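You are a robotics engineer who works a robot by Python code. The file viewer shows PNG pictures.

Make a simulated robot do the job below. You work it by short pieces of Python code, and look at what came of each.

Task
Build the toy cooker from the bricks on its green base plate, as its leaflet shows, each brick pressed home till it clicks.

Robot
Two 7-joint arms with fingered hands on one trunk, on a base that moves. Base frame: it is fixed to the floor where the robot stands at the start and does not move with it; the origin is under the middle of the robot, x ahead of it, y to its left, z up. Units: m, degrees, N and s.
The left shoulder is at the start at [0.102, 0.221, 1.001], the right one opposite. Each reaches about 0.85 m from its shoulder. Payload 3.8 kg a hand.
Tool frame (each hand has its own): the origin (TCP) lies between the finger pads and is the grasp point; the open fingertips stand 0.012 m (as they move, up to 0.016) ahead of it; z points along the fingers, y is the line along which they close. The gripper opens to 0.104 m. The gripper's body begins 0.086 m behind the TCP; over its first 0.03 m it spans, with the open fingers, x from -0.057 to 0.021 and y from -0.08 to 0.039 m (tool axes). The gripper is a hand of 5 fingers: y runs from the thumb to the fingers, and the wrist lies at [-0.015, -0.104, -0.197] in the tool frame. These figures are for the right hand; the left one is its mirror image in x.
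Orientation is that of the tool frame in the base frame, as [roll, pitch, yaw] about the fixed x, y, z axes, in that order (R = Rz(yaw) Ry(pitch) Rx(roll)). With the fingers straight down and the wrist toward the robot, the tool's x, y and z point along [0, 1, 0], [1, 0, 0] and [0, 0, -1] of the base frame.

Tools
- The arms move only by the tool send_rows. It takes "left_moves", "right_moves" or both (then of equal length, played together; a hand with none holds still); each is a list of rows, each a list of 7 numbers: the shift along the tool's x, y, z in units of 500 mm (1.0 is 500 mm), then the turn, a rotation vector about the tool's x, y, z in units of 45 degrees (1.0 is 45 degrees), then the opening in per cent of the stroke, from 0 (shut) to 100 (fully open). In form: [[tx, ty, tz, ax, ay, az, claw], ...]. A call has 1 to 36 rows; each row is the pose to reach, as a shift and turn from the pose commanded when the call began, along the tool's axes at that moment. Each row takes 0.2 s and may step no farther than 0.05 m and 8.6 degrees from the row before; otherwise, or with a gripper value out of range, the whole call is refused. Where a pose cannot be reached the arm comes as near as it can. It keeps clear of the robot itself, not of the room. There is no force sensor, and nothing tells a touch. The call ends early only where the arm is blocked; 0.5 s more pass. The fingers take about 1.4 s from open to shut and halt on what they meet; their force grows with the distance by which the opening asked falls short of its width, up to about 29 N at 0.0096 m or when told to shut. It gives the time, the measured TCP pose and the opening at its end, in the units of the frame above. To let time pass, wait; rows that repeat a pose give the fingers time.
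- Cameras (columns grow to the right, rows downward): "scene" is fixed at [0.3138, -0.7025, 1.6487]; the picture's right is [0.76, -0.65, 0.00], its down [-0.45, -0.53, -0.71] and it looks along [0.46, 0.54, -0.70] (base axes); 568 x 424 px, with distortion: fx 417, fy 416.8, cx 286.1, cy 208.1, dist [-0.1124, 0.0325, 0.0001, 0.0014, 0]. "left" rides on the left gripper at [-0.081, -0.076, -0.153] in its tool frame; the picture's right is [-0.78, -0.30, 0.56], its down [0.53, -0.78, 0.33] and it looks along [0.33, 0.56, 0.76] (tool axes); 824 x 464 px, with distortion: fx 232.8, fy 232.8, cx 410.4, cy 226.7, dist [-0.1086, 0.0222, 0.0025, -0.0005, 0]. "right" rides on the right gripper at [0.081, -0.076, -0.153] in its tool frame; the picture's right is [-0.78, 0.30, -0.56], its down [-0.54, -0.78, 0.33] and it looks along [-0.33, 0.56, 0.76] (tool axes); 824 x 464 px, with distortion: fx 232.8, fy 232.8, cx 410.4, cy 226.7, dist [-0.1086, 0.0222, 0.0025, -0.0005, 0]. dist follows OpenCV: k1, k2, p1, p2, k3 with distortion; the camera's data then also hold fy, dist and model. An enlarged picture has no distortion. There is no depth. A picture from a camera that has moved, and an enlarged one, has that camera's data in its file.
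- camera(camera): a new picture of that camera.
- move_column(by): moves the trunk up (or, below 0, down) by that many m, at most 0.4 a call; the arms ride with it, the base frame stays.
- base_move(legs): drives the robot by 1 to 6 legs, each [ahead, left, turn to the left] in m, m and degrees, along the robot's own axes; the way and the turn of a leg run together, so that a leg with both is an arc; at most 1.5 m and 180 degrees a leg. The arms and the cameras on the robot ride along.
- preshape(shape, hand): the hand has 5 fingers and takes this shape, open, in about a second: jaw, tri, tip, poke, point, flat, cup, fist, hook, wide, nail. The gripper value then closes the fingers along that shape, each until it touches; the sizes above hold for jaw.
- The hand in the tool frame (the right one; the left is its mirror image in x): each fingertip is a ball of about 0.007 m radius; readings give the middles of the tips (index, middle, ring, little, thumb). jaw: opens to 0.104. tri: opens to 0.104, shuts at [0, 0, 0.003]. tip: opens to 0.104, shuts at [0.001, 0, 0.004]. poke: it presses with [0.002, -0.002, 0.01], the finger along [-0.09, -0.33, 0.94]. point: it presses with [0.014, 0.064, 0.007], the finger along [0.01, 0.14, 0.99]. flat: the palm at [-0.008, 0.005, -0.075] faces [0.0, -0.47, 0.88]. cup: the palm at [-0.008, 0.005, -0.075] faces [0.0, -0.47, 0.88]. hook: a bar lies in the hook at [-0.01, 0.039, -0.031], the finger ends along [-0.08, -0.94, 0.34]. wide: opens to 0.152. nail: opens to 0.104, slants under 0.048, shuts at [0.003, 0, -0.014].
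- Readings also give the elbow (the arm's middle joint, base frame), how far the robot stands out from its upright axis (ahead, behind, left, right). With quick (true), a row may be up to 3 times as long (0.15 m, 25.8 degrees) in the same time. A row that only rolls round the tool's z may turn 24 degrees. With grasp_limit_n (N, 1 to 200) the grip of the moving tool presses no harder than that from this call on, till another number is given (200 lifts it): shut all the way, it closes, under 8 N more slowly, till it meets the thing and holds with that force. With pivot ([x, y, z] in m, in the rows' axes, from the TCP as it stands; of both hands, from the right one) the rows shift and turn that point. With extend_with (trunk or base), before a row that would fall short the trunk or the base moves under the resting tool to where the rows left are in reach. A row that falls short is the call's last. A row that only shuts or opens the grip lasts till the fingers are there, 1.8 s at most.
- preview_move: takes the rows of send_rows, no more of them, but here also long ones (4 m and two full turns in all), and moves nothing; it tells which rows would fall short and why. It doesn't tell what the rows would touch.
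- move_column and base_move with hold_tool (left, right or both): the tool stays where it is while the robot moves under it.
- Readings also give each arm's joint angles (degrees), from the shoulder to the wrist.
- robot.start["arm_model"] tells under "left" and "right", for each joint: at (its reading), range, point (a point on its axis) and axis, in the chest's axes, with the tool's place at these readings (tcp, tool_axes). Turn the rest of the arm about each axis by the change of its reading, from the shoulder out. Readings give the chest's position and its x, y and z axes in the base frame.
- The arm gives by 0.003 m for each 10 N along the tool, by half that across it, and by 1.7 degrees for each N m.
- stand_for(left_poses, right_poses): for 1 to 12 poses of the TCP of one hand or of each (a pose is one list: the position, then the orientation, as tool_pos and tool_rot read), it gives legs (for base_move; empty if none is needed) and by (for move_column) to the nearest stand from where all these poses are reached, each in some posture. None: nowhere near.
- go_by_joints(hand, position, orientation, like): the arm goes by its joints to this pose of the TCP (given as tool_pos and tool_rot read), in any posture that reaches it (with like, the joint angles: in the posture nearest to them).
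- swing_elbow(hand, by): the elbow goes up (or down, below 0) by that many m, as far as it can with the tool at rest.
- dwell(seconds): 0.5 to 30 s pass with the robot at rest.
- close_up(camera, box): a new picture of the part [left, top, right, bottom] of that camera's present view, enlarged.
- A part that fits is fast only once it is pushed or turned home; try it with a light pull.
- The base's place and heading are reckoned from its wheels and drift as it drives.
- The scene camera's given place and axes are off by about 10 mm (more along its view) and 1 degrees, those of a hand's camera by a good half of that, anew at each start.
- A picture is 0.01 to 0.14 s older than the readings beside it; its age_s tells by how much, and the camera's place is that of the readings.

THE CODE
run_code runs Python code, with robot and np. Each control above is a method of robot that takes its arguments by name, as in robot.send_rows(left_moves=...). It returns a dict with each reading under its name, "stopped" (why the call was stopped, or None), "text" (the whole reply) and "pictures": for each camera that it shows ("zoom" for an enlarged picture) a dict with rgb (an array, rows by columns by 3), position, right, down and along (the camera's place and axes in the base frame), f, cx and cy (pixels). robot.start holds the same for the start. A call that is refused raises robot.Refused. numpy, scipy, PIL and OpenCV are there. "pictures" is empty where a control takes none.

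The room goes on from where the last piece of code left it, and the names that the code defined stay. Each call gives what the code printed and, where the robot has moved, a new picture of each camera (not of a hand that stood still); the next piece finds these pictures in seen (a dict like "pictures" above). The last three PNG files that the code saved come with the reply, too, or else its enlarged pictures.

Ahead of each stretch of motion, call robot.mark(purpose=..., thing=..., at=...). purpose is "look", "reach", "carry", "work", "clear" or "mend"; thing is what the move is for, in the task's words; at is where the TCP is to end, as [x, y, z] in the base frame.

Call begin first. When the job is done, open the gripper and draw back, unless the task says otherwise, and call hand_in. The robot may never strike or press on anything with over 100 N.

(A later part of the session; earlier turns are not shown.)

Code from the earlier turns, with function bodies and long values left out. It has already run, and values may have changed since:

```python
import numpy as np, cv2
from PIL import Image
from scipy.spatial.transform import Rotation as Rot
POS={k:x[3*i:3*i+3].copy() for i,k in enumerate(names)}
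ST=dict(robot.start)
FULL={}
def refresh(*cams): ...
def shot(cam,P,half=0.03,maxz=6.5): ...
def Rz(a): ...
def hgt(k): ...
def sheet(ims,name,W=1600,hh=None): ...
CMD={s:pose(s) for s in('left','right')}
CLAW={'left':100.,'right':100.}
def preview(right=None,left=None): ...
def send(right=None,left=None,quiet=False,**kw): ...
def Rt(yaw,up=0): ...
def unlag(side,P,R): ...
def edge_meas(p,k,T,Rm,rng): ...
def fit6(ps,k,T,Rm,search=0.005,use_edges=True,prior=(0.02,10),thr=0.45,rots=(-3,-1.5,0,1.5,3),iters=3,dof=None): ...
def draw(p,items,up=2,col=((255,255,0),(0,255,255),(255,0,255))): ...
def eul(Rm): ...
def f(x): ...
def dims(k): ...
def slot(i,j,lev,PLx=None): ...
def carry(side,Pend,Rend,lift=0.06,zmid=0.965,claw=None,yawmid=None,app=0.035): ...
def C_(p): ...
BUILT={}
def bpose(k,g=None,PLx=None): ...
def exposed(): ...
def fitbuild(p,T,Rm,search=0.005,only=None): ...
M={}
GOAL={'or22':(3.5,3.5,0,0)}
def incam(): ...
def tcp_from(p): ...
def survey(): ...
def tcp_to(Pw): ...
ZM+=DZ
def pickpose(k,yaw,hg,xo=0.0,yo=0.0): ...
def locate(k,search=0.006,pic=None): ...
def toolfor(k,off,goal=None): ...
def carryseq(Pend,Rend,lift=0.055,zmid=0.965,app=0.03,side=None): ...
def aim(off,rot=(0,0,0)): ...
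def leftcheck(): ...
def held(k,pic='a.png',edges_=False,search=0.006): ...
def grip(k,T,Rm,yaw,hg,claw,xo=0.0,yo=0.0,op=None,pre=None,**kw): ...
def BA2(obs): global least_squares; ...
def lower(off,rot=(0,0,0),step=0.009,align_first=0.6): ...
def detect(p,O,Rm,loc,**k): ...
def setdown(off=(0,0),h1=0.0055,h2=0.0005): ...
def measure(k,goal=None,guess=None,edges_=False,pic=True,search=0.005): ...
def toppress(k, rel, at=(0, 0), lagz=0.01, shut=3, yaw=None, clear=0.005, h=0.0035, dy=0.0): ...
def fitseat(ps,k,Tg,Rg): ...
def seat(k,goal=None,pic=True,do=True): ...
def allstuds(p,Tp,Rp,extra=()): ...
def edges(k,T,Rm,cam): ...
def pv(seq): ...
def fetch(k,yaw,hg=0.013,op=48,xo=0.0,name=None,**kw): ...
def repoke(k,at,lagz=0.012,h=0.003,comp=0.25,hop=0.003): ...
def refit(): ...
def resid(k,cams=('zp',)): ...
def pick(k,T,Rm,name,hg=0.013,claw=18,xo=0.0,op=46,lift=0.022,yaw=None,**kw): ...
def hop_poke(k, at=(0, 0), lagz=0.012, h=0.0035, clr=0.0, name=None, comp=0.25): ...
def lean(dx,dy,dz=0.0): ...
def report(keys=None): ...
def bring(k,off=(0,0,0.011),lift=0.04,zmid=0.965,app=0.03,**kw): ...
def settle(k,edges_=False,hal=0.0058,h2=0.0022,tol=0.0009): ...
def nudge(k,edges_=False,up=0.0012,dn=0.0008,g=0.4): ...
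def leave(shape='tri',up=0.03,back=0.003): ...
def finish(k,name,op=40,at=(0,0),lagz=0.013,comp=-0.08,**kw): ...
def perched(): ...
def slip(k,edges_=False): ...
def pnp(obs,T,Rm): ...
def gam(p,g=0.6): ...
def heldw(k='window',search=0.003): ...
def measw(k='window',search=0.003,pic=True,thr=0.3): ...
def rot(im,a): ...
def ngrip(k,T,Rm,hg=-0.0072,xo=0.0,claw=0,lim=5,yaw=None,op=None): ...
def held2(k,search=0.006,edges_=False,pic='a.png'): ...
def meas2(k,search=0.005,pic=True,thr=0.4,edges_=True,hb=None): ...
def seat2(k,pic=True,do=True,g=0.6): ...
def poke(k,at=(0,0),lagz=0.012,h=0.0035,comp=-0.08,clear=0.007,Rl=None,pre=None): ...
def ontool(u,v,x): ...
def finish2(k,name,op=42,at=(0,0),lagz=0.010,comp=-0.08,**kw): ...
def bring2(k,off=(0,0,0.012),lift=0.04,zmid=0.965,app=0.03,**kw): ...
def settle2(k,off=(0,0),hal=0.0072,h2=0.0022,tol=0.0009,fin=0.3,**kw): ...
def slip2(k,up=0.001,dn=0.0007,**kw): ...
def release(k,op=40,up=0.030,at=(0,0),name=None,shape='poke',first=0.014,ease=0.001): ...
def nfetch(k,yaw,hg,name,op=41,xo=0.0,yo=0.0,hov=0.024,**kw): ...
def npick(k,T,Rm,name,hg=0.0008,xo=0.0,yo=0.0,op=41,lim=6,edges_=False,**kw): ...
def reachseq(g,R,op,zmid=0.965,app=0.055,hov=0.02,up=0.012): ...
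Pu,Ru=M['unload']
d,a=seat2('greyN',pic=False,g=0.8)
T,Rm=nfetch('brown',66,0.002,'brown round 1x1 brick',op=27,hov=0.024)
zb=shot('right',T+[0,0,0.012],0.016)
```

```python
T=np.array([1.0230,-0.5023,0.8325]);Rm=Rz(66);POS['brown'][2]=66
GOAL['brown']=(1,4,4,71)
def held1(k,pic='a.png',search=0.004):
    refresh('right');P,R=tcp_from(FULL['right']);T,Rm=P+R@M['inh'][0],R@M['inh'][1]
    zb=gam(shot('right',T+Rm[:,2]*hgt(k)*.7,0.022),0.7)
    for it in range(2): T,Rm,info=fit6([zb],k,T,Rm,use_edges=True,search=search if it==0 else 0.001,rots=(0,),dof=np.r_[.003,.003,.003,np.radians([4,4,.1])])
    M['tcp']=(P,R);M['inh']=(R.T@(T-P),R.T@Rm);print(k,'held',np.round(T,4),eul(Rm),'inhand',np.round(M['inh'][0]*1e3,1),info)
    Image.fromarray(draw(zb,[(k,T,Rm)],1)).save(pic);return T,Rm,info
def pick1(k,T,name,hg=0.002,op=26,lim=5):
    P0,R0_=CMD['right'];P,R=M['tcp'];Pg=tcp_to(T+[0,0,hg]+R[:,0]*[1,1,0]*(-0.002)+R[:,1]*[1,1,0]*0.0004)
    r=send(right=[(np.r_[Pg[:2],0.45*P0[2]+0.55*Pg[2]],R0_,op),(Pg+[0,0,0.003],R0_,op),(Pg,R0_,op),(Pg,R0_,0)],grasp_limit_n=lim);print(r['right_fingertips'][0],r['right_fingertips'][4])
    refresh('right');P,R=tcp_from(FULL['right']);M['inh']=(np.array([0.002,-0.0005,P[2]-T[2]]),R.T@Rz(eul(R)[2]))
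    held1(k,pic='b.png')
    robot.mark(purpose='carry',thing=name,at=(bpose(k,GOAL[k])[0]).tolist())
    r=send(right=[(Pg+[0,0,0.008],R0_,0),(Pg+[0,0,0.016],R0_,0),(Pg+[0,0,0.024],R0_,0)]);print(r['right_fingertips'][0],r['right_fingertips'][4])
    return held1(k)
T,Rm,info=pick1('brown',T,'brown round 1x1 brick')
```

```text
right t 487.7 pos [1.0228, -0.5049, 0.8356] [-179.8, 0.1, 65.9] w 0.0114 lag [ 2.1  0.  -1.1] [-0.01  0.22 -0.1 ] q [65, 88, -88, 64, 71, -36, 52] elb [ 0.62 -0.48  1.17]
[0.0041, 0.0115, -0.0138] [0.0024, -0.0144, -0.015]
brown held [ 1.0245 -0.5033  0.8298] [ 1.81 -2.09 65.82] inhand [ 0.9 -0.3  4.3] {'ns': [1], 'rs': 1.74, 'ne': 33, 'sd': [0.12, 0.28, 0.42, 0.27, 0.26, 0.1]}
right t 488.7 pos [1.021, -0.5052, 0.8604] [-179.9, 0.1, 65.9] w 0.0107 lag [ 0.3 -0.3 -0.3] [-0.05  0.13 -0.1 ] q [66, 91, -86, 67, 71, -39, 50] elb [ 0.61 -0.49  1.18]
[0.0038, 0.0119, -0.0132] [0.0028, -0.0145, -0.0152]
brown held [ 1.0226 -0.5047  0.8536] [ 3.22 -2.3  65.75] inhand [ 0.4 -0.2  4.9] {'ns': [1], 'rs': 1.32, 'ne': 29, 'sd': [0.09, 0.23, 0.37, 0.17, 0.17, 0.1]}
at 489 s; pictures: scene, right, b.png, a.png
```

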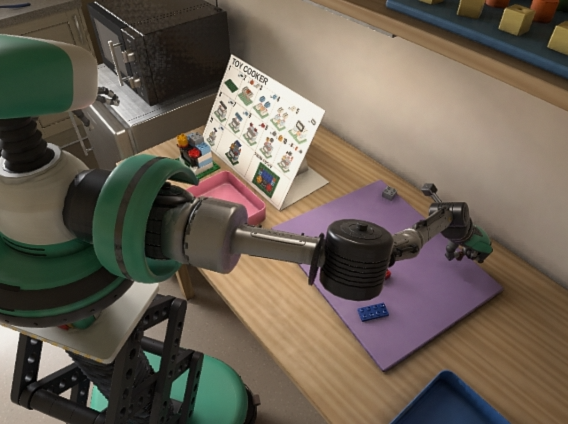

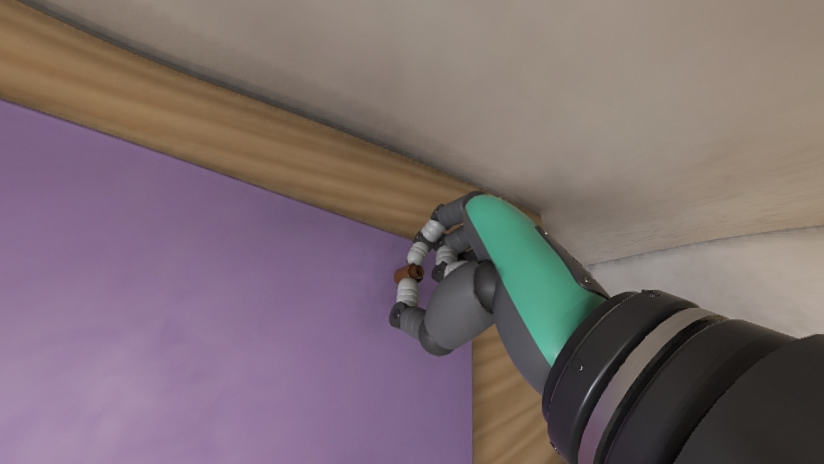

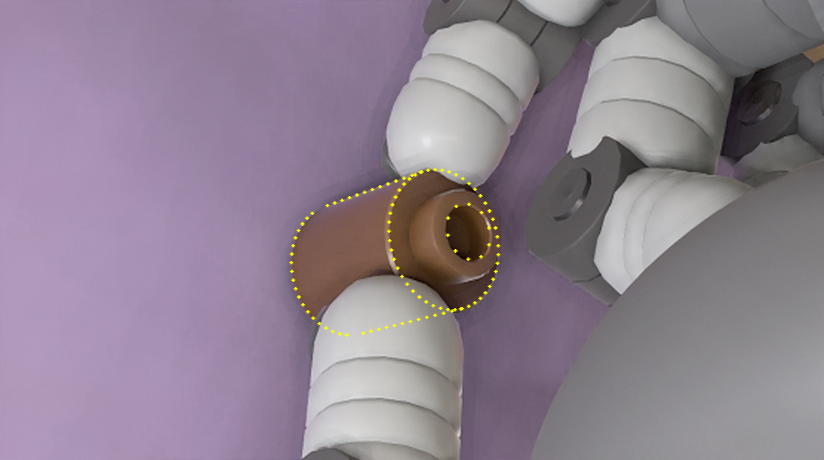

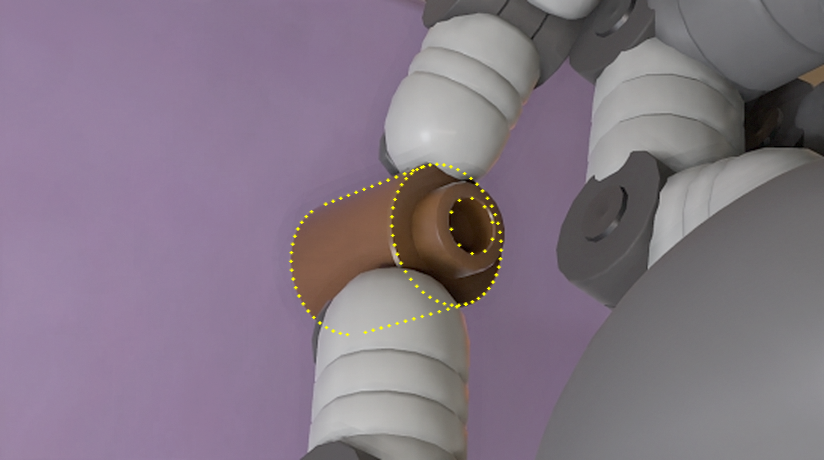

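```python
M['inh']=(np.array([0.0017,-0.0005,0.003]),Rt(66).T@Rz(66))
def meas1(k,search=0.004,pic=True,g=0.7):
    s=survey();P,R=M['tcp'];T,Rm=P+R@M['inh'][0],R@M['inh'][1];Rp=M['Rp']
    zb=gam(shot('right',T+Rm[:,2]*hgt(k)*.6,0.022),g);zl=gam(shot('left',T+Rm[:,2]*hgt(k)*.5,0.03),g);zl['fix']=M['zl']['fix']
    dof=np.r_[.004,.004,.004,np.radians([3,3,.1])]
    T,Rm,info=fit6([zb,zl],k,T,Rm,use_edges=False,search=search,rots=(0,),thr=0.4,dof=np.r_[.004,.004,.003,np.radians([.2,.2,.1])],iters=2)
    for it in range(3): T,Rm,info=fit6([zb,zl],k,T,Rm,use_edges=True,search=0.001,rots=(0,),thr=0.4,dof=dof)
    Tg,Rg=bpose(k,GOAL[k],(M['Tp'],Rp));d=Rp.T@(T-Tg);a=np.degrees(Rot.from_matrix(Rp.T@Rm@Rg.T@Rp).as_rotvec())
    M.update(inh=(R.T@(T-P),R.T@Rm),T=T,Rm=Rm,Tg=Tg,Rg=Rg,d=d,a=a,zb=zb,zl2=zl,k=k,info=info)
    print(k,'off mm',np.round(d*1e3,2),'deg',np.round(a,2),'inhand',np.round(M['inh'][0]*1e3,1),info,'|',s)
    if pic: sheet([draw(zb,[(k,T,Rm)],1),draw(zl,[(k,T,Rm)],1)],'a.png',W=1700)
    return d,a
Ph,Rh=toolfor('brown',[0,0,0.015]);print(Ph,eul(Rh))
seq=carryseq(Ph,Rh,lift=0.04,app=0.032)[1:];pv(seq);send(right=seq)
d,a=meas1('brown')
```

```text
[0.76156838 0.29160227 0.9208394 ] [180.     0.    72.44]
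right t 493.8 pos [0.7634, 0.2916, 0.9182] [-179.8, 0.2, 72.4] w 0.01 lag [ 1.8 -0.  -2.6] [-0.13  0.25 -0.04] q [86, -17, -86, 34, 43, -94, 102] elb [ 0.6  -0.01  1.14]
brown off mm [ 0.95  0.36 11.68] deg [1.29 1.78 0.04] inhand [ 1.5 -0.9  3.2] {'ns': [1], 'rs': 0.49, 'ne': 41, 'sd': [0.07, 0.06, 0.05, 0.24, 0.2, 0.1]} | plate [0.7389 0.2523 0.8195] [0.16 0.02 1.27] (14, 0.13, 0) (28, 0.24, 1) L-R [-0.3 -2.1  1.2]
at 494 s; pictures: scene, right, a.png
```

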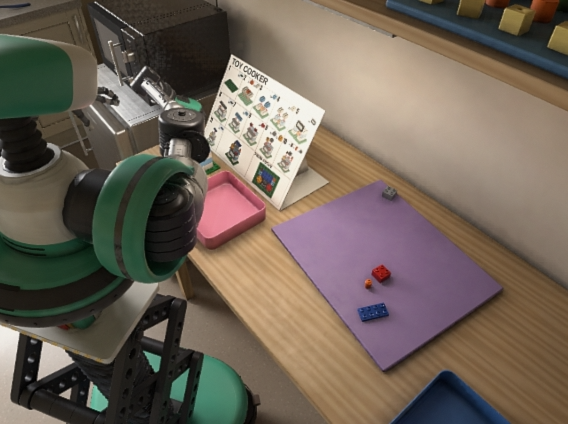

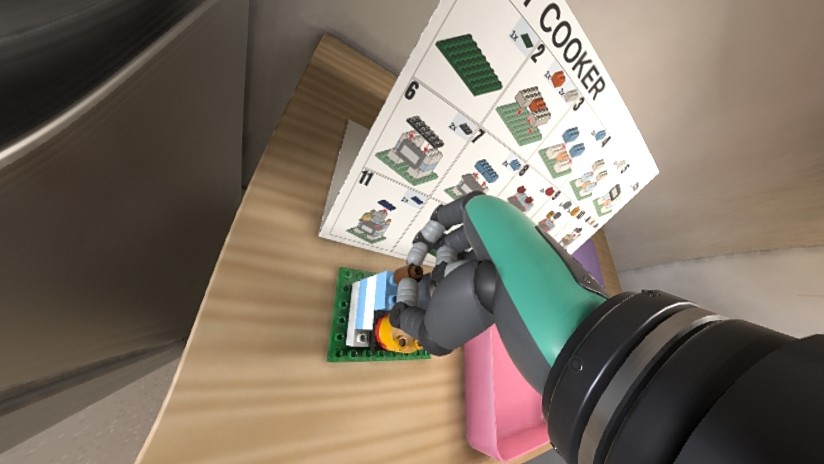

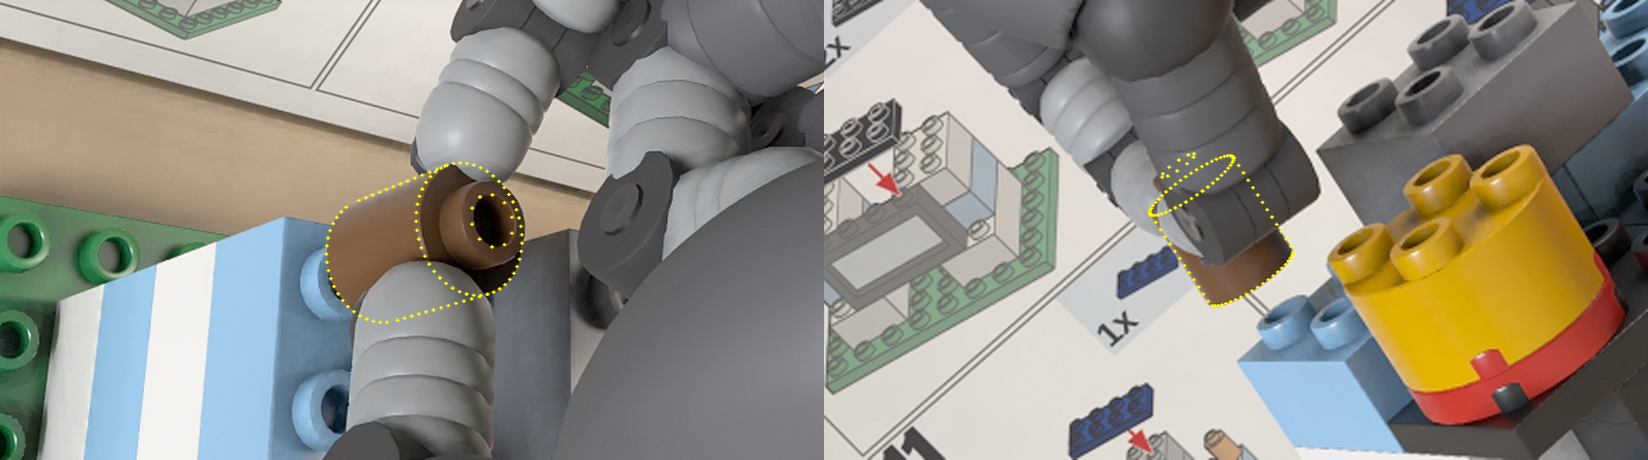

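```python
def settle1(k,hal=0.0062,h2=0.0022,tol=0.0009):
    c=CLAW['right']
    for it in range(2):
        if it>0 and np.linalg.norm(M['d'][:2])<tol: break
        P1,R1=aim([0,0,min(hal,M['d'][2])],rot=M['a']*[.3,.3,1] if it==0 else M['a']*[.7,.7,1])
        send(right=[(P1,R1,c)]);meas1(k,pic=False)
    P1,R1=aim([0,0,min(0.0054,M['d'][2])],rot=M['a']*[.7,.7,1]);P2_,R2_=aim([0,0,h2],rot=M['a']*[.7,.7,1])
    send(right=[(P1,R1,c),(P2_,R2_,c)]);return meas1(k)
d,a=settle1('brown')
```

```text
right t 494.4 pos [0.7614, 0.2909, 0.9127] [178.8, 0.6, 72.4] w 0.01 lag [ 0.8 -0.4 -2.7] [-0.06  0.3  -0.03] q [86, -18, -86, 31, 42, -94, 101] elb [ 0.59 -0.01  1.14]
brown off mm [0.24 0.57 6.95] deg [-0.15  0.39  0.  ] inhand [ 1.4 -0.7  3.4] {'ns': [1], 'rs': 0.95, 'ne': 34, 'sd': [0.08, 0.08, 0.06, 0.38, 0.2, 0.1]} | plate [0.7379 0.2522 0.8188] [ 0.17 -0.02  1.38] (15, 0.2, 0) (28, 0.24, 0) L-R [ 0.9 -2.   1.8]
right t 494.9 pos [0.7612, 0.2904, 0.9097] [178.6, 0.3, 72.4] w 0.0101 lag [ 0.9 -0.3 -0.9] [ 0.12  0.13 -0.03] q [85, -18, -87, 33, 41, -94, 102] elb [ 0.59 -0.01  1.14]
brown off mm [-0.65  0.58  3.93] deg [ 2.69  1.2  -0.  ] inhand [ 1.8 -1.2  3. ] {'ns': [1], 'rs': 2.01, 'ne': 32, 'sd': [0.15, 0.15, 0.08, 0.32, 0.43, 0.1]} | plate [0.7373 0.2514 0.8197] [0.07 0.01 1.46] (15, 0.19, 0) (27, 0.26, 0) L-R [ 1.4 -1.1  1. ]
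at 495 s; pictures: scene, right, a.png
```

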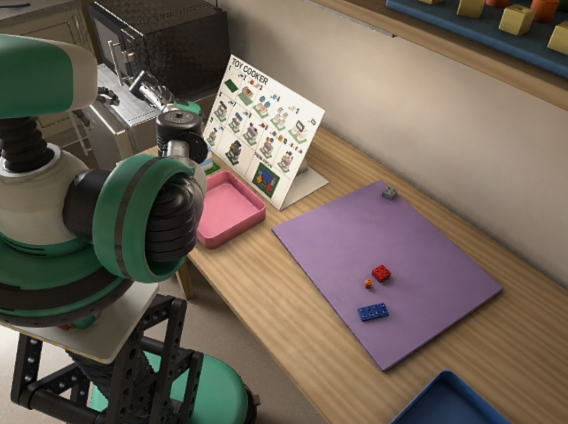

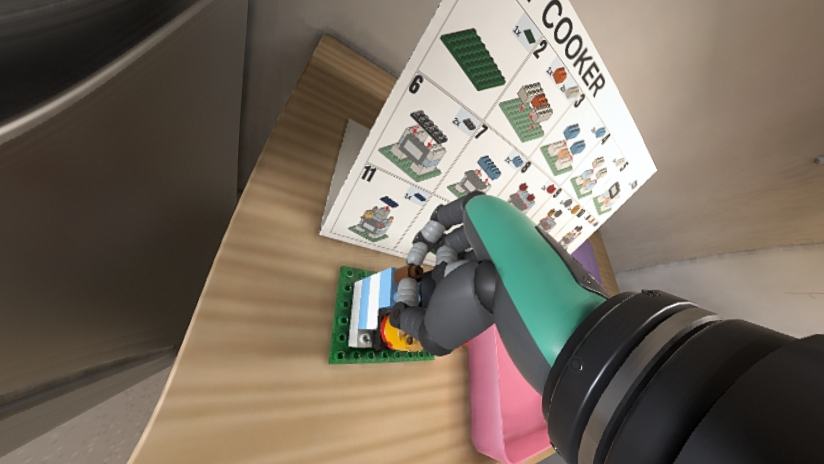

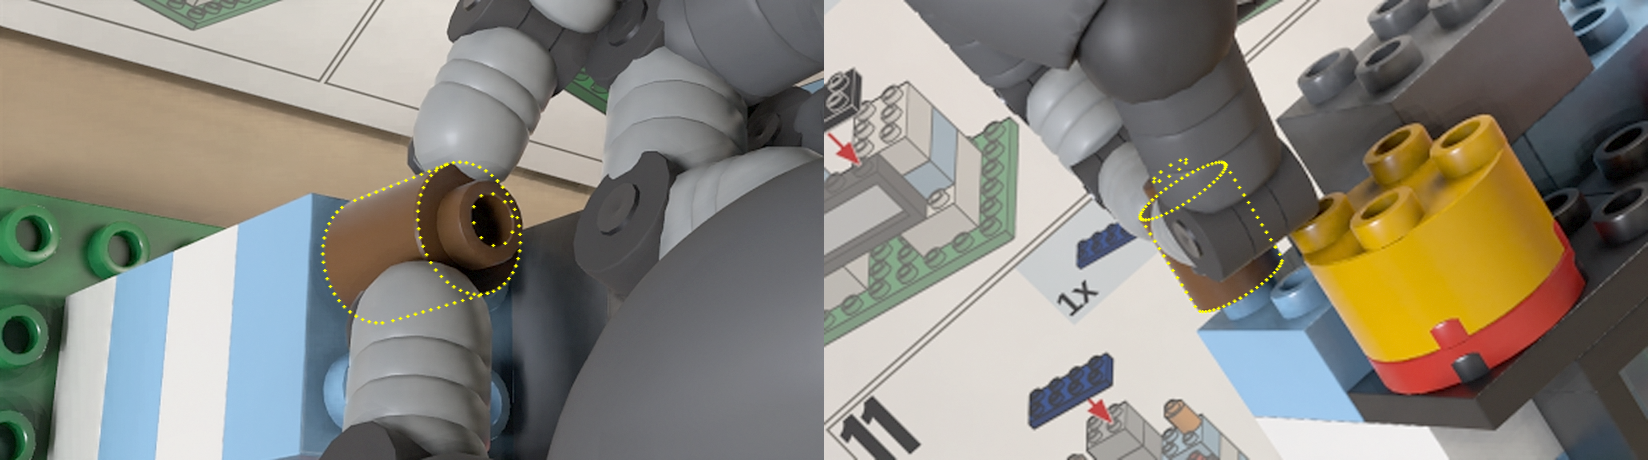

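```python
def big(cam,Pc,half,items,g=0.65,fix=None):
    z=gam(shot(cam,Pc,half,maxz=12),g)
    if cam=='left': z['fix']=M['zl']['fix']
    return z,draw(z,items,1)
Tg=M['Tg'];ideal=[('brown',Tg+[0,0,0.0039],M['Rg'])]
z1,i1=big('right',Tg+[0,0,0.012],0.014,ideal);z2,i2=big('left',Tg+[0,0,0.008],0.014,ideal)
sheet([i1,i2],'a.png',W=1700);sheet([z1['rgb'],z2['rgb']],'b.png',W=1700)
```

```text
at 495 s; pictures: a.png, b.png
```

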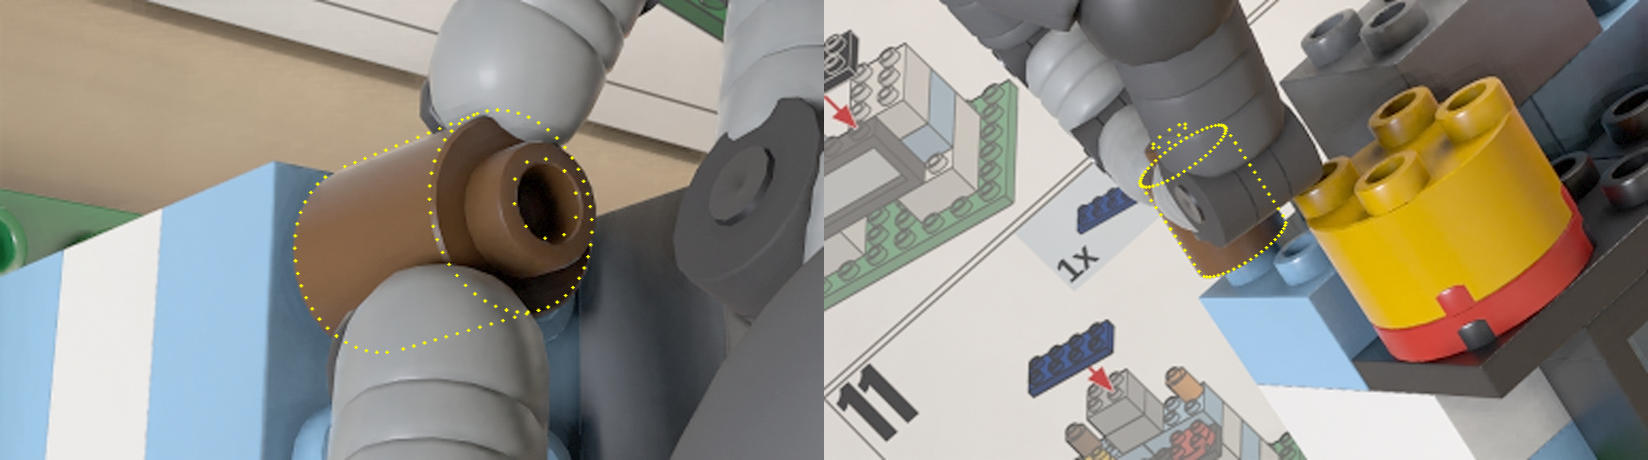

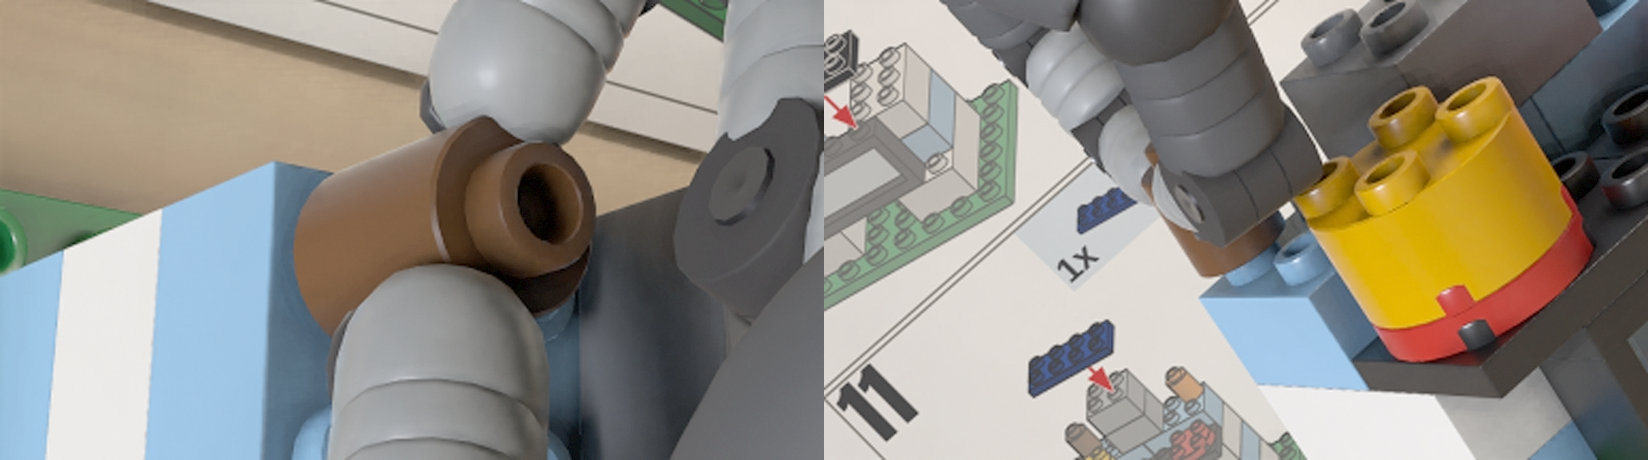

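```python
robot.mark(purpose='work',thing='brown round 1x1 brick',at=(M['tcp'][0]-[0,0,0.004]).tolist())
Pc,Rc=CMD['right'];P,R=M['tcp'];M['inh']=(R.T@(M['Tg']+[0,0.0002,0.0039]-P),R.T@M['Rg'])
r=send(right=[(Pc+[0.0001,-0.0002,-0.002],Rc,0),(Pc+[0.0001,-0.0002,-0.0045],Rc,0)],grasp_limit_n=9);print(r['right_fingertips'][0],r['right_fingertips'][4])
d,a=meas1('brown',pic=False)
Tg=M['Tg'];ideal=[('brown',Tg,M['Rg'])]
z1,i1=big('right',Tg+[0,0,0.012],0.014,ideal);z2,i2=big('left',Tg+[0,0,0.008],0.014,ideal)
sheet([i1,i2],'a.png',W=1700)
```

```text
right t 495.8 pos [0.7614, 0.2911, 0.9087] [178.3, 0.3, 72.5] w 0.0103 lag [1.  0.6 2.6] [ 0.03 -0.15  0.07] q [85, -18, -87, 32, 41, -93, 102] elb [ 0.59 -0.01  1.14]
[0.0034, 0.0118, -0.0143] [0.0027, -0.0139, -0.0158]
brown off mm [-0.6   0.25  3.73] deg [-1.33 -0.64  0.05] inhand [ 1.3 -0.4  1.6] {'ns': [1], 'rs': 0.64, 'ne': 30, 'sd': [0.17, 0.15, 0.07, 0.37, 0.5, 0.1]} | plate [0.7383 0.2521 0.8185] [ 0.09 -0.08  1.49] (15, 0.15, 0) (28, 0.3, 2) L-R [-0.2 -1.5  3. ]
at 496 s; pictures: scene, a.png
```

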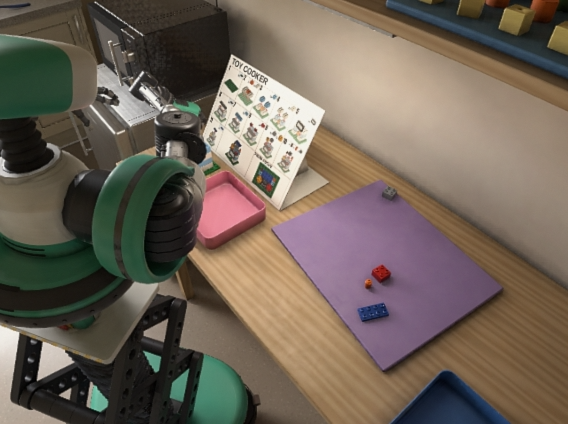

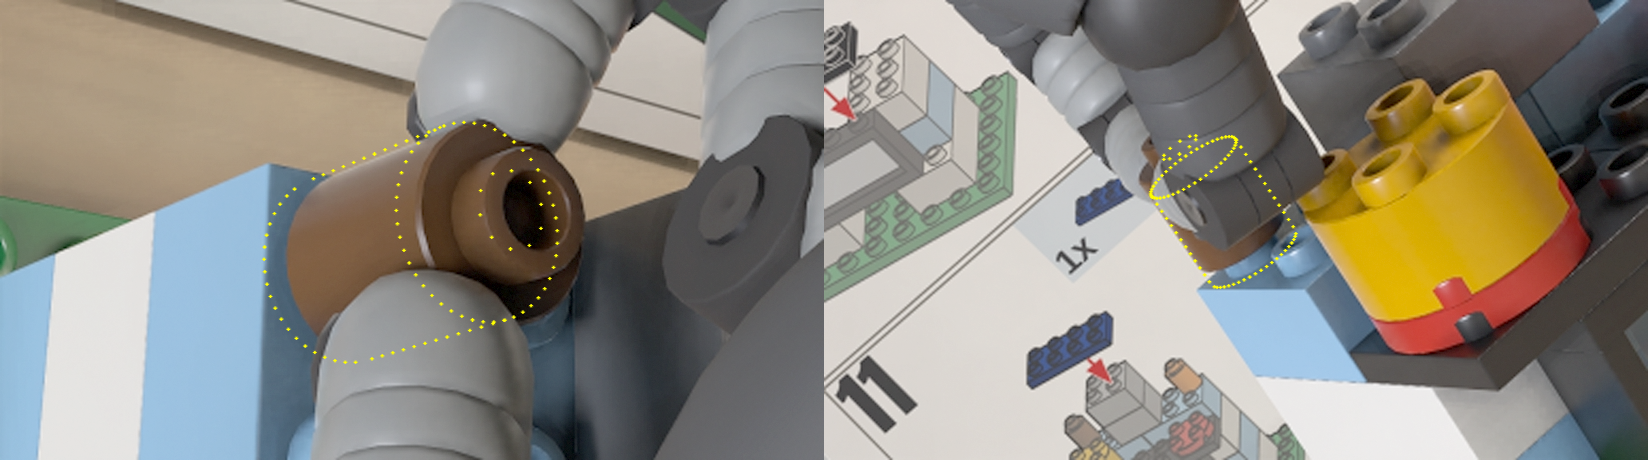

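```python
Pc,Rc=CMD['right'];v=M['Rp']@np.array([0.0008,-0.0003,0])
r=send(right=[(Pc+[0,0,0.0042]+v*.5,Rc,0),(Pc+[0,0,0.0042]+v,Rc,0),(Pc+[0,0,0.0022]+v,Rc,0)])
d,a=meas1('brown')
```

```text
right t 496.5 pos [0.7618, 0.2911, 0.909] [178.6, 0.4, 72.5] w 0.0101 lag [0.6 0.9 0.7] [0.03 0.16 0.07] q [85, -18, -86, 32, 41, -93, 102] elb [ 0.59 -0.01  1.14]
brown off mm [ 0.34 -0.34  2.72] deg [-0.48 -0.05  0.05] inhand [ 1.2 -0.3  2.4] {'ns': [1], 'rs': 0.58, 'ne': 25, 'sd': [0.17, 0.18, 0.09, 0.57, 0.43, 0.1]} | plate [0.738  0.2503 0.8192] [ 0.02 -0.07  1.4 ] (15, 0.18, 0) (25, 0.22, 0) L-R [0.3 0.6 2.4]
at 496 s; pictures: scene, a.png
```

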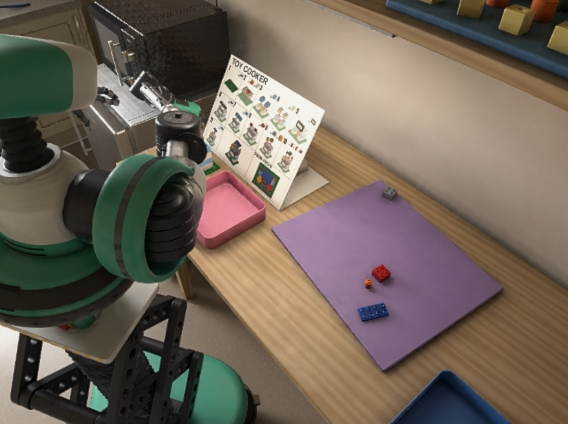

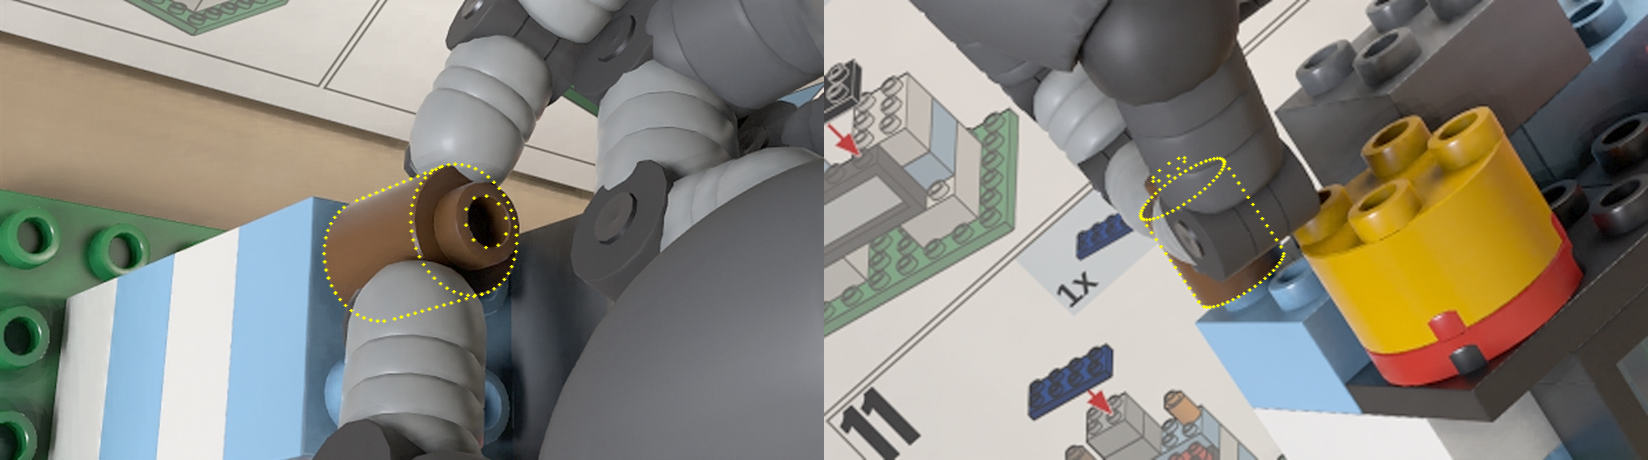

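```python
Pc,Rc=CMD['right']
r=send(right=[(Pc+[0,0,-0.0025],Rc,0),(Pc+[0,0,-0.0052],Rc,0)]);print(r['right_fingertips'][0],r['right_fingertips'][4])
d,a=meas1('brown',pic=False)
Tg=M['Tg'];ideal=[('brown',Tg,M['Rg'])]
z1,i1=big('right',Tg+[0,0,0.012],0.014,ideal);z2,i2=big('left',Tg+[0,0,0.008],0.014,ideal)
sheet([i1,i2],'a.png',W=1700)
```

```text
right t 497.1 pos [0.7621, 0.291, 0.9051] [178.6, 0.3, 72.3] w 0.0102 lag [0.9 0.8 2. ] [ 0.12  0.13 -0.13] q [84, -19, -86, 30, 41, -92, 102] elb [ 0.58 -0.01  1.14]
[0.0035, 0.0118, -0.0137] [0.003, -0.0143, -0.0164]
brown off mm [ 0.07 -0.03  0.6 ] deg [-2.15  0.43 -0.01] inhand [ 1.1 -0.4  1.7] {'ns': [1], 'rs': 0.08, 'ne': 25, 'sd': [0.11, 0.08, 0.2, 0.33, 0.21, 0.1]} | plate [0.7393 0.2509 0.8199] [ 0.03 -0.01  1.36] (15, 0.19, 0) (24, 0.21, 0) L-R [-0.6 -0.2  1.5]
at 497 s; pictures: scene, right, a.png
```

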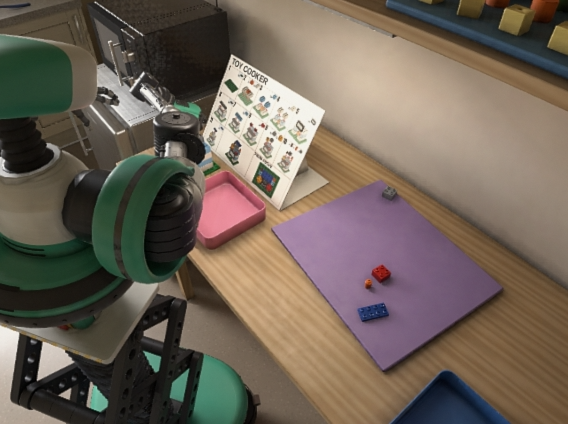

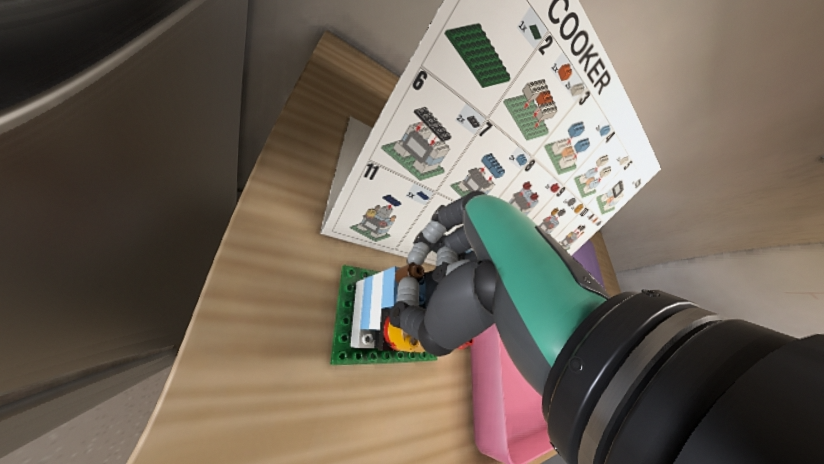

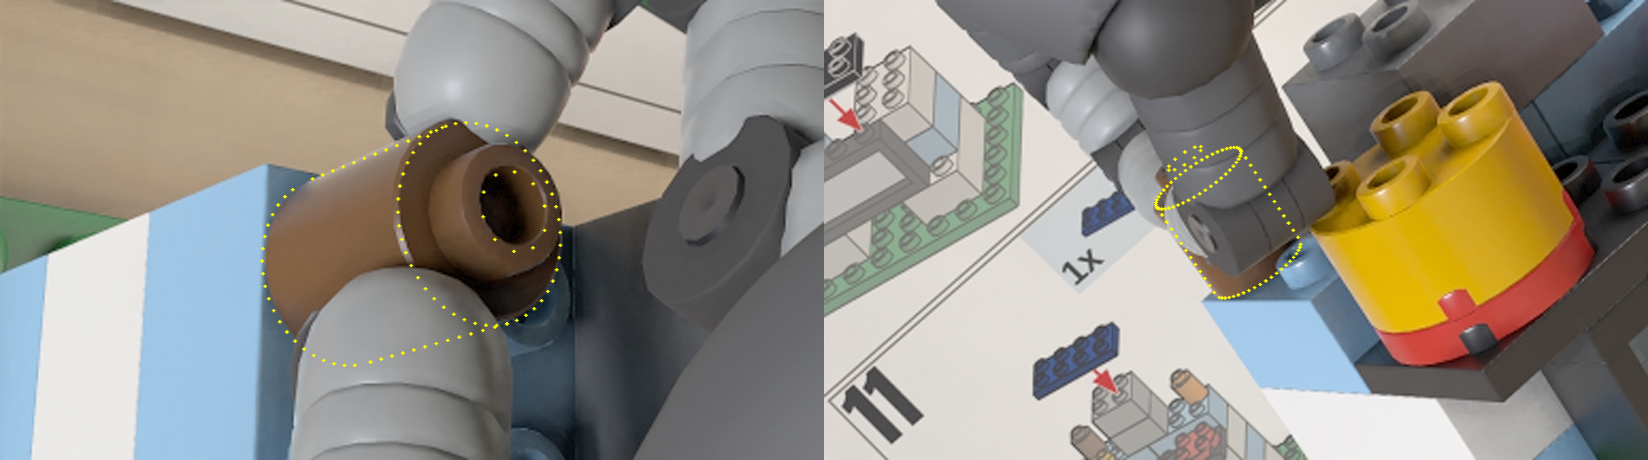

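```python
Pc,Rc=CMD['right']
r=send(right=[(Pc+[0,0,-0.0015],Rc,0)]);print(r['right_fingertips'][0],r['right_fingertips'][4])
Pu=Pc+[0,0,0.0042]
robot.mark(purpose='clear',thing='brown round 1x1 brick',at=(Pu+[0,0,0.035]).tolist())
send(right=[(Pu,Rc,0),(Pu,Rc,25),(Pu+[0,0,0.008],Rc,26),(Pu+[0,0,0.022],Rc,27),(Pu+[0,0,0.034],Rt(76),27)])
print(survey());Tg,Rg=bpose('brown',GOAL['brown'],(M['Tp'],M['Rp']));P,R=M['tcp'];M['inh']=(R.T@(Tg-P),R.T@Rg)
d,a=meas1('brown',search=0.001,pic=False)
Tg=M['Tg'];ideal=[('brown',Tg,M['Rg'])]
z1,i1=big('right',Tg+[0,0,0.012],0.014,ideal);z2,i2=big('left',Tg+[0,0,0.008],0.014,ideal)
sheet([i1,i2],'a.png',W=1700);sheet([z1['rgb'],z2['rgb']],'b.png',W=1700)
```

```text
right t 497.4 pos [0.7621, 0.2907, 0.9049] [178.7, 0.3, 72.3] w 0.0102 lag [0.9 0.5 3.3] [ 0.15  0.23 -0.13] q [84, -18, -86, 31, 41, -93, 102] elb [ 0.59 -0.01  1.14]
[0.0025, 0.0123, -0.0136] [0.003, -0.0143, -0.0164]
right t 499.8 pos [0.7607, 0.2904, 0.9393] [179.9, -0.2, 76.0] w 0.0284 lag [-0.5  0.2 -2. ] [ 0.17 -0.15 -0.  ] q [88, -12, -86, 42, 45, -96, 101] elb [ 0.62 -0.03  1.15]
plate [0.7391 0.2494 0.8191] [ 0.08 -0.22  2.11] (19, 0.16, 0) (28, 0.25, 0) L-R [-1.4  0.7  0.6]
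brown off mm [-0.08 -0.17  0.17] deg [-1.26  0.8   0.  ] inhand [ 0.9 -0.5 36.4] {'ns': [1, 1], 'rs': 0.43, 'ne': 34, 'sd': [0.06, 0.09, 0.06, 0.29, 0.19, 0.1]} | plate [0.7391 0.2494 0.819 ] [ 0.1  -0.22  2.11] (19, 0.16, 0) (28, 0.23, 1) L-R [-1.4  0.6  0.7]
at 500 s; pictures: scene, right, a.png, b.png
```

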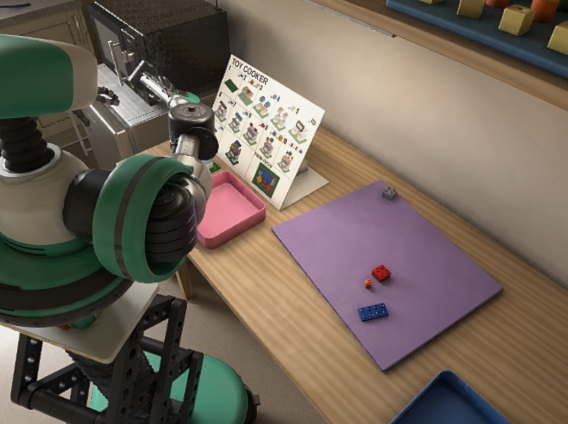

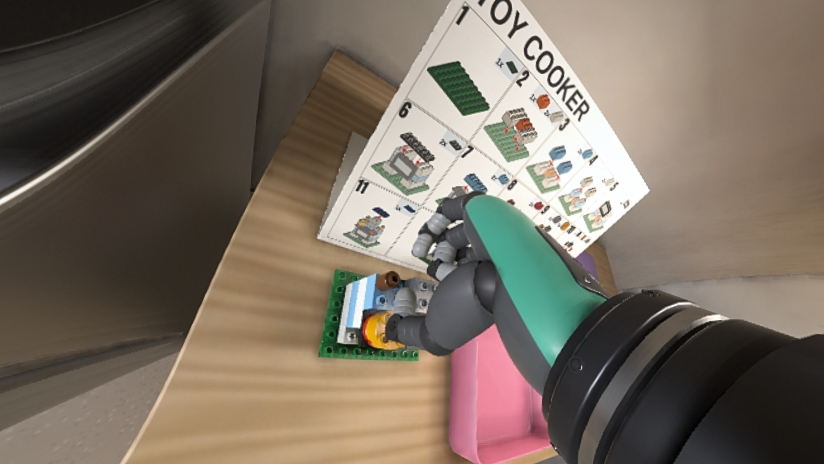

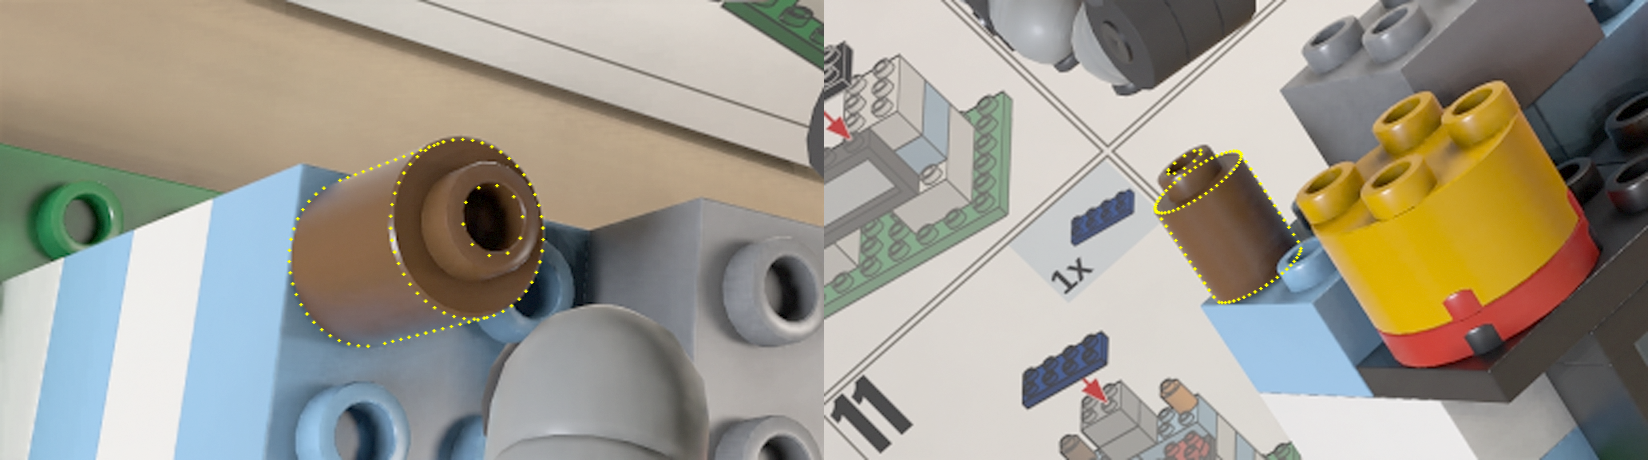

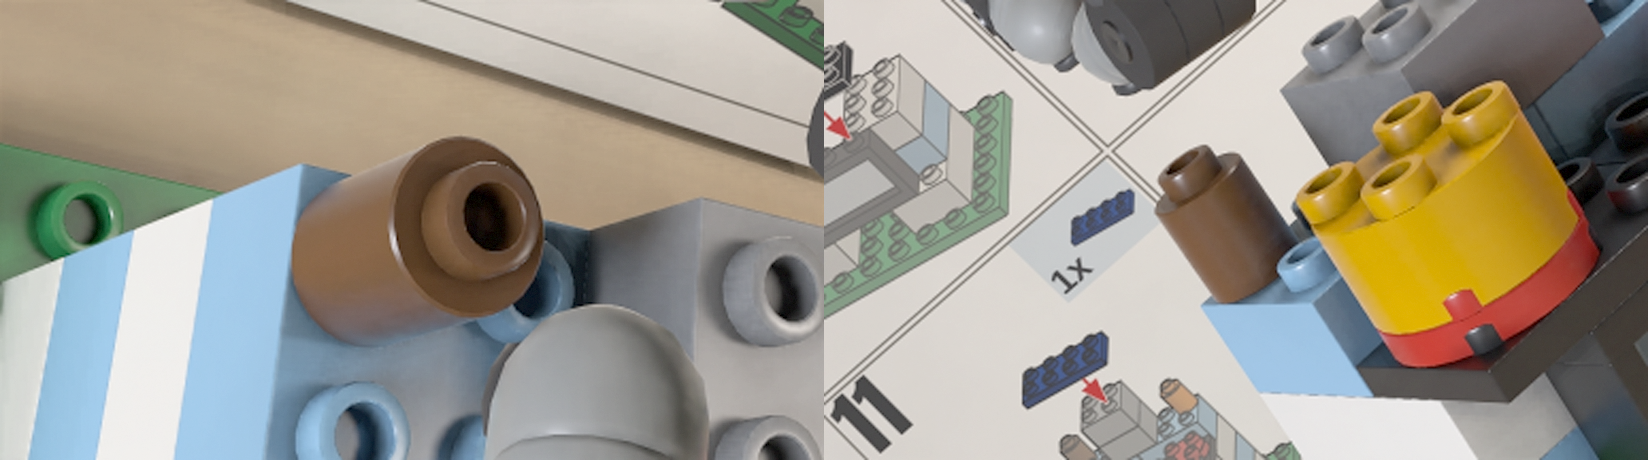

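```python
print(POS['red22'])
T,Rm=nfetch('or11',150,0.001,'orange round 1x1 brick',op=27,hov=0.024,zmid=0.968)
refresh('right');zb=shot('right',T+[0,0,0.012],0.016)
T2_,Rm2,info=fit6([gam(zb,.8)],'or11',T,Rm,use_edges=True,search=0.001,dof=np.r_[.01,.01,.0015,np.radians([.3,.3,.3])]);print(T2_,info)
zb=shot('right',T+[0.02,0,0.012],0.05);Tr,Rr,info=fit6([zb],'red22',np.r_[POS['red22'][:2],ZM],Rz(POS['red22'][2]),use_edges=False,search=0.004);print(Tr,eul(Rr),info)
```

```text
[  0.85245504  -0.40355651 263.33457044]
right t 503.9 pos [0.8072, -0.4047, 0.8538] [179.9, -0.1, 149.8] w 0.0284 lag [ 0.3 -0.5 -3.1] [ 0.14  0.04 -0.2 ] q [95, 122, -112, 102, 122, -46, -67] elb [ 0.47 -0.55  1.18]
plate by left cam [0.7377 0.2498 0.8198] [-0.03 -0.03  2.06] (27, 0.27, 0)
or11 at [ 0.8059 -0.405   0.8319] [ 0. -0.  0.] vs [ 0.8069 -0.4042  0.    ] [1] 0.0 tcp-cmd [ 1.  -1.2 -3.5]
[ 0.80398404 -0.40558924  0.83443761] {'ns': [1], 'rs': 1.94, 'ne': 8, 'sd': [0.32, 0.06, 0.48, 0.19, 0.32, 0.3]}
[ 0.85245504 -0.40355651  0.83186851] [  0.     0.   -96.67] {'ns': [], 'rs': None, 'ne': 0, 'sd': [20.0, 20.0, 20.0, 10.0, 10.0, 10.0]}
at 504 s; pictures: scene, right, a.png
```

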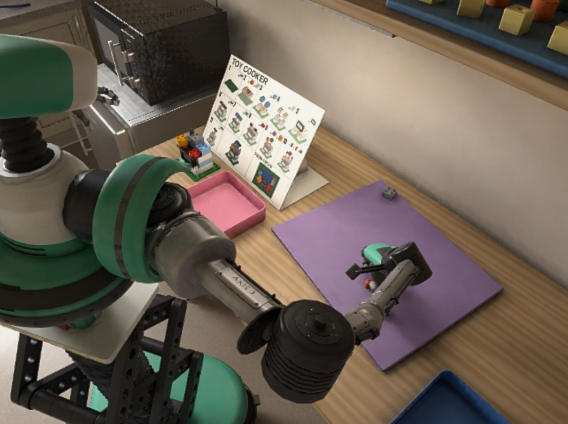

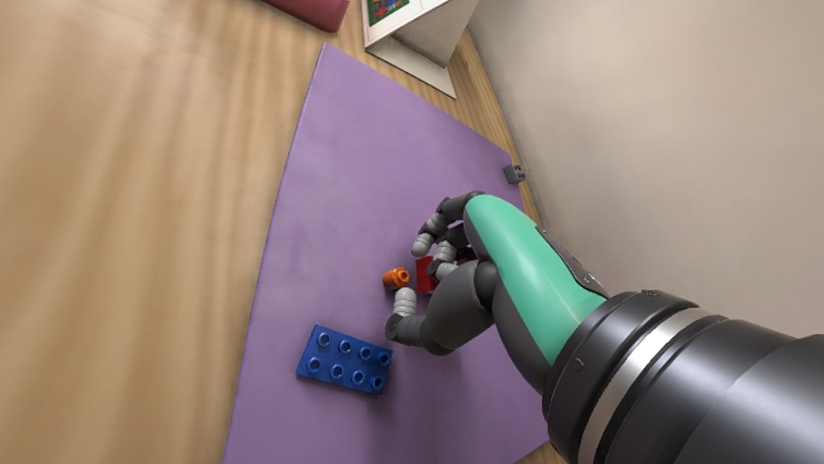

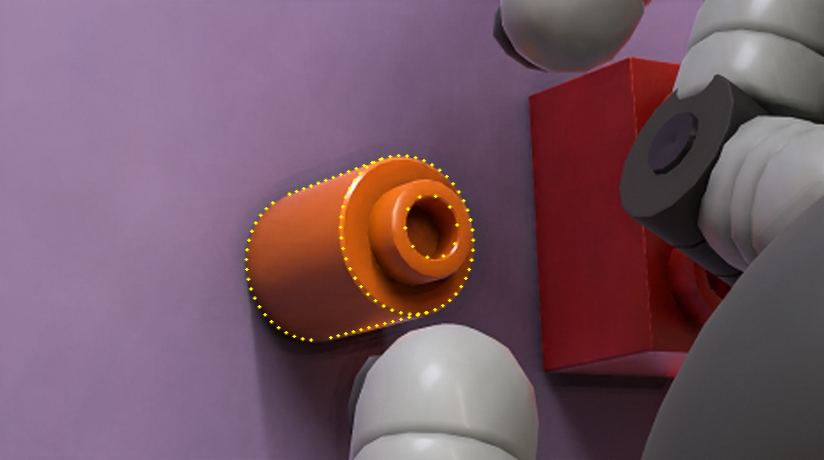

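```python
GOAL['or11']=(6,4,4,88);POS['or11'][2]=150
T,Rm,info=pick1('or11',T,'orange round 1x1 brick',hg=0.0005)
assert T[2]>ZM+0.015
M['inh']=(np.array([0.0015,-0.0005,0.0015]),Rt(66).T@Rz(66))
Ph,Rh=toolfor('or11',[0,0,0.015]);print(Ph,eul(Rh))
seq=carryseq(Ph,Rh,lift=0.04,app=0.026)[1:];pv(seq);send(right=seq)
d,a=meas1('or11')
```

```text
right t 506.1 pos [0.8083, -0.4048, 0.8344] [179.9, -0.1, 149.8] w 0.0118 lag [ 1.5 -0.4 -1.4] [ 0.14  0.04 -0.2 ] q [96, 121, -116, 100, 123, -44, -69] elb [ 0.47 -0.55  1.17]
[0.004, 0.0118, -0.0144] [0.0032, -0.0154, -0.0162]
or11 held [ 0.8049 -0.4063  0.8327] [  3.43  -1.84 149.61] inhand [ 2.7 -1.6  0.7] {'ns': [1], 'rs': 1.73, 'ne': 22, 'sd': [0.71, 0.21, 1.32, 0.17, 0.66, 0.1]}
right t 507.1 pos [0.8085, -0.404, 0.8586] [179.9, -0.1, 149.8] w 0.0105 lag [ 1.7  0.4 -1.2] [ 0.14  0.04 -0.2 ] q [95, 123, -111, 103, 121, -47, -66] elb [ 0.47 -0.55  1.18]
[0.0041, 0.0117, -0.0131] [0.0031, -0.0141, -0.0158]
or11 held [ 0.807  -0.4033  0.8549] [  3.23  -1.46 149.72] inhand [ 1.3 -0.2  3.4] {'ns': [1], 'rs': 0.88, 'ne': 37, 'sd': [0.2, 0.07, 0.31, 0.19, 0.29, 0.1]}
[0.76506868 0.20877732 0.9193394 ] [180.     0.    90.11]
right t 511.3 pos [0.7659, 0.2098, 0.9166] [-179.9, 0.0, 90.3] w 0.0104 lag [ 0.8  1.  -2.7] [-0.    0.1   0.19] q [83, 14, -86, 82, 41, -96, 99] elb [ 0.69 -0.14  1.13]
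or11 off mm [ 1.63 -0.25 11.17] deg [2.76 2.45 0.3 ] inhand [ 1.5 -0.1  3.3] {'ns': [1], 'rs': 1.85, 'ne': 54, 'sd': [0.12, 0.08, 0.08, 0.25, 0.34, 0.1]} | plate [0.738  0.2498 0.8186] [ 0.11 -0.05  2.01] (29, 0.17, 0) (27, 0.25, 0) L-R [-0.3  0.1  1.4]
at 511 s; pictures: scene, right, b.png, a.png
```

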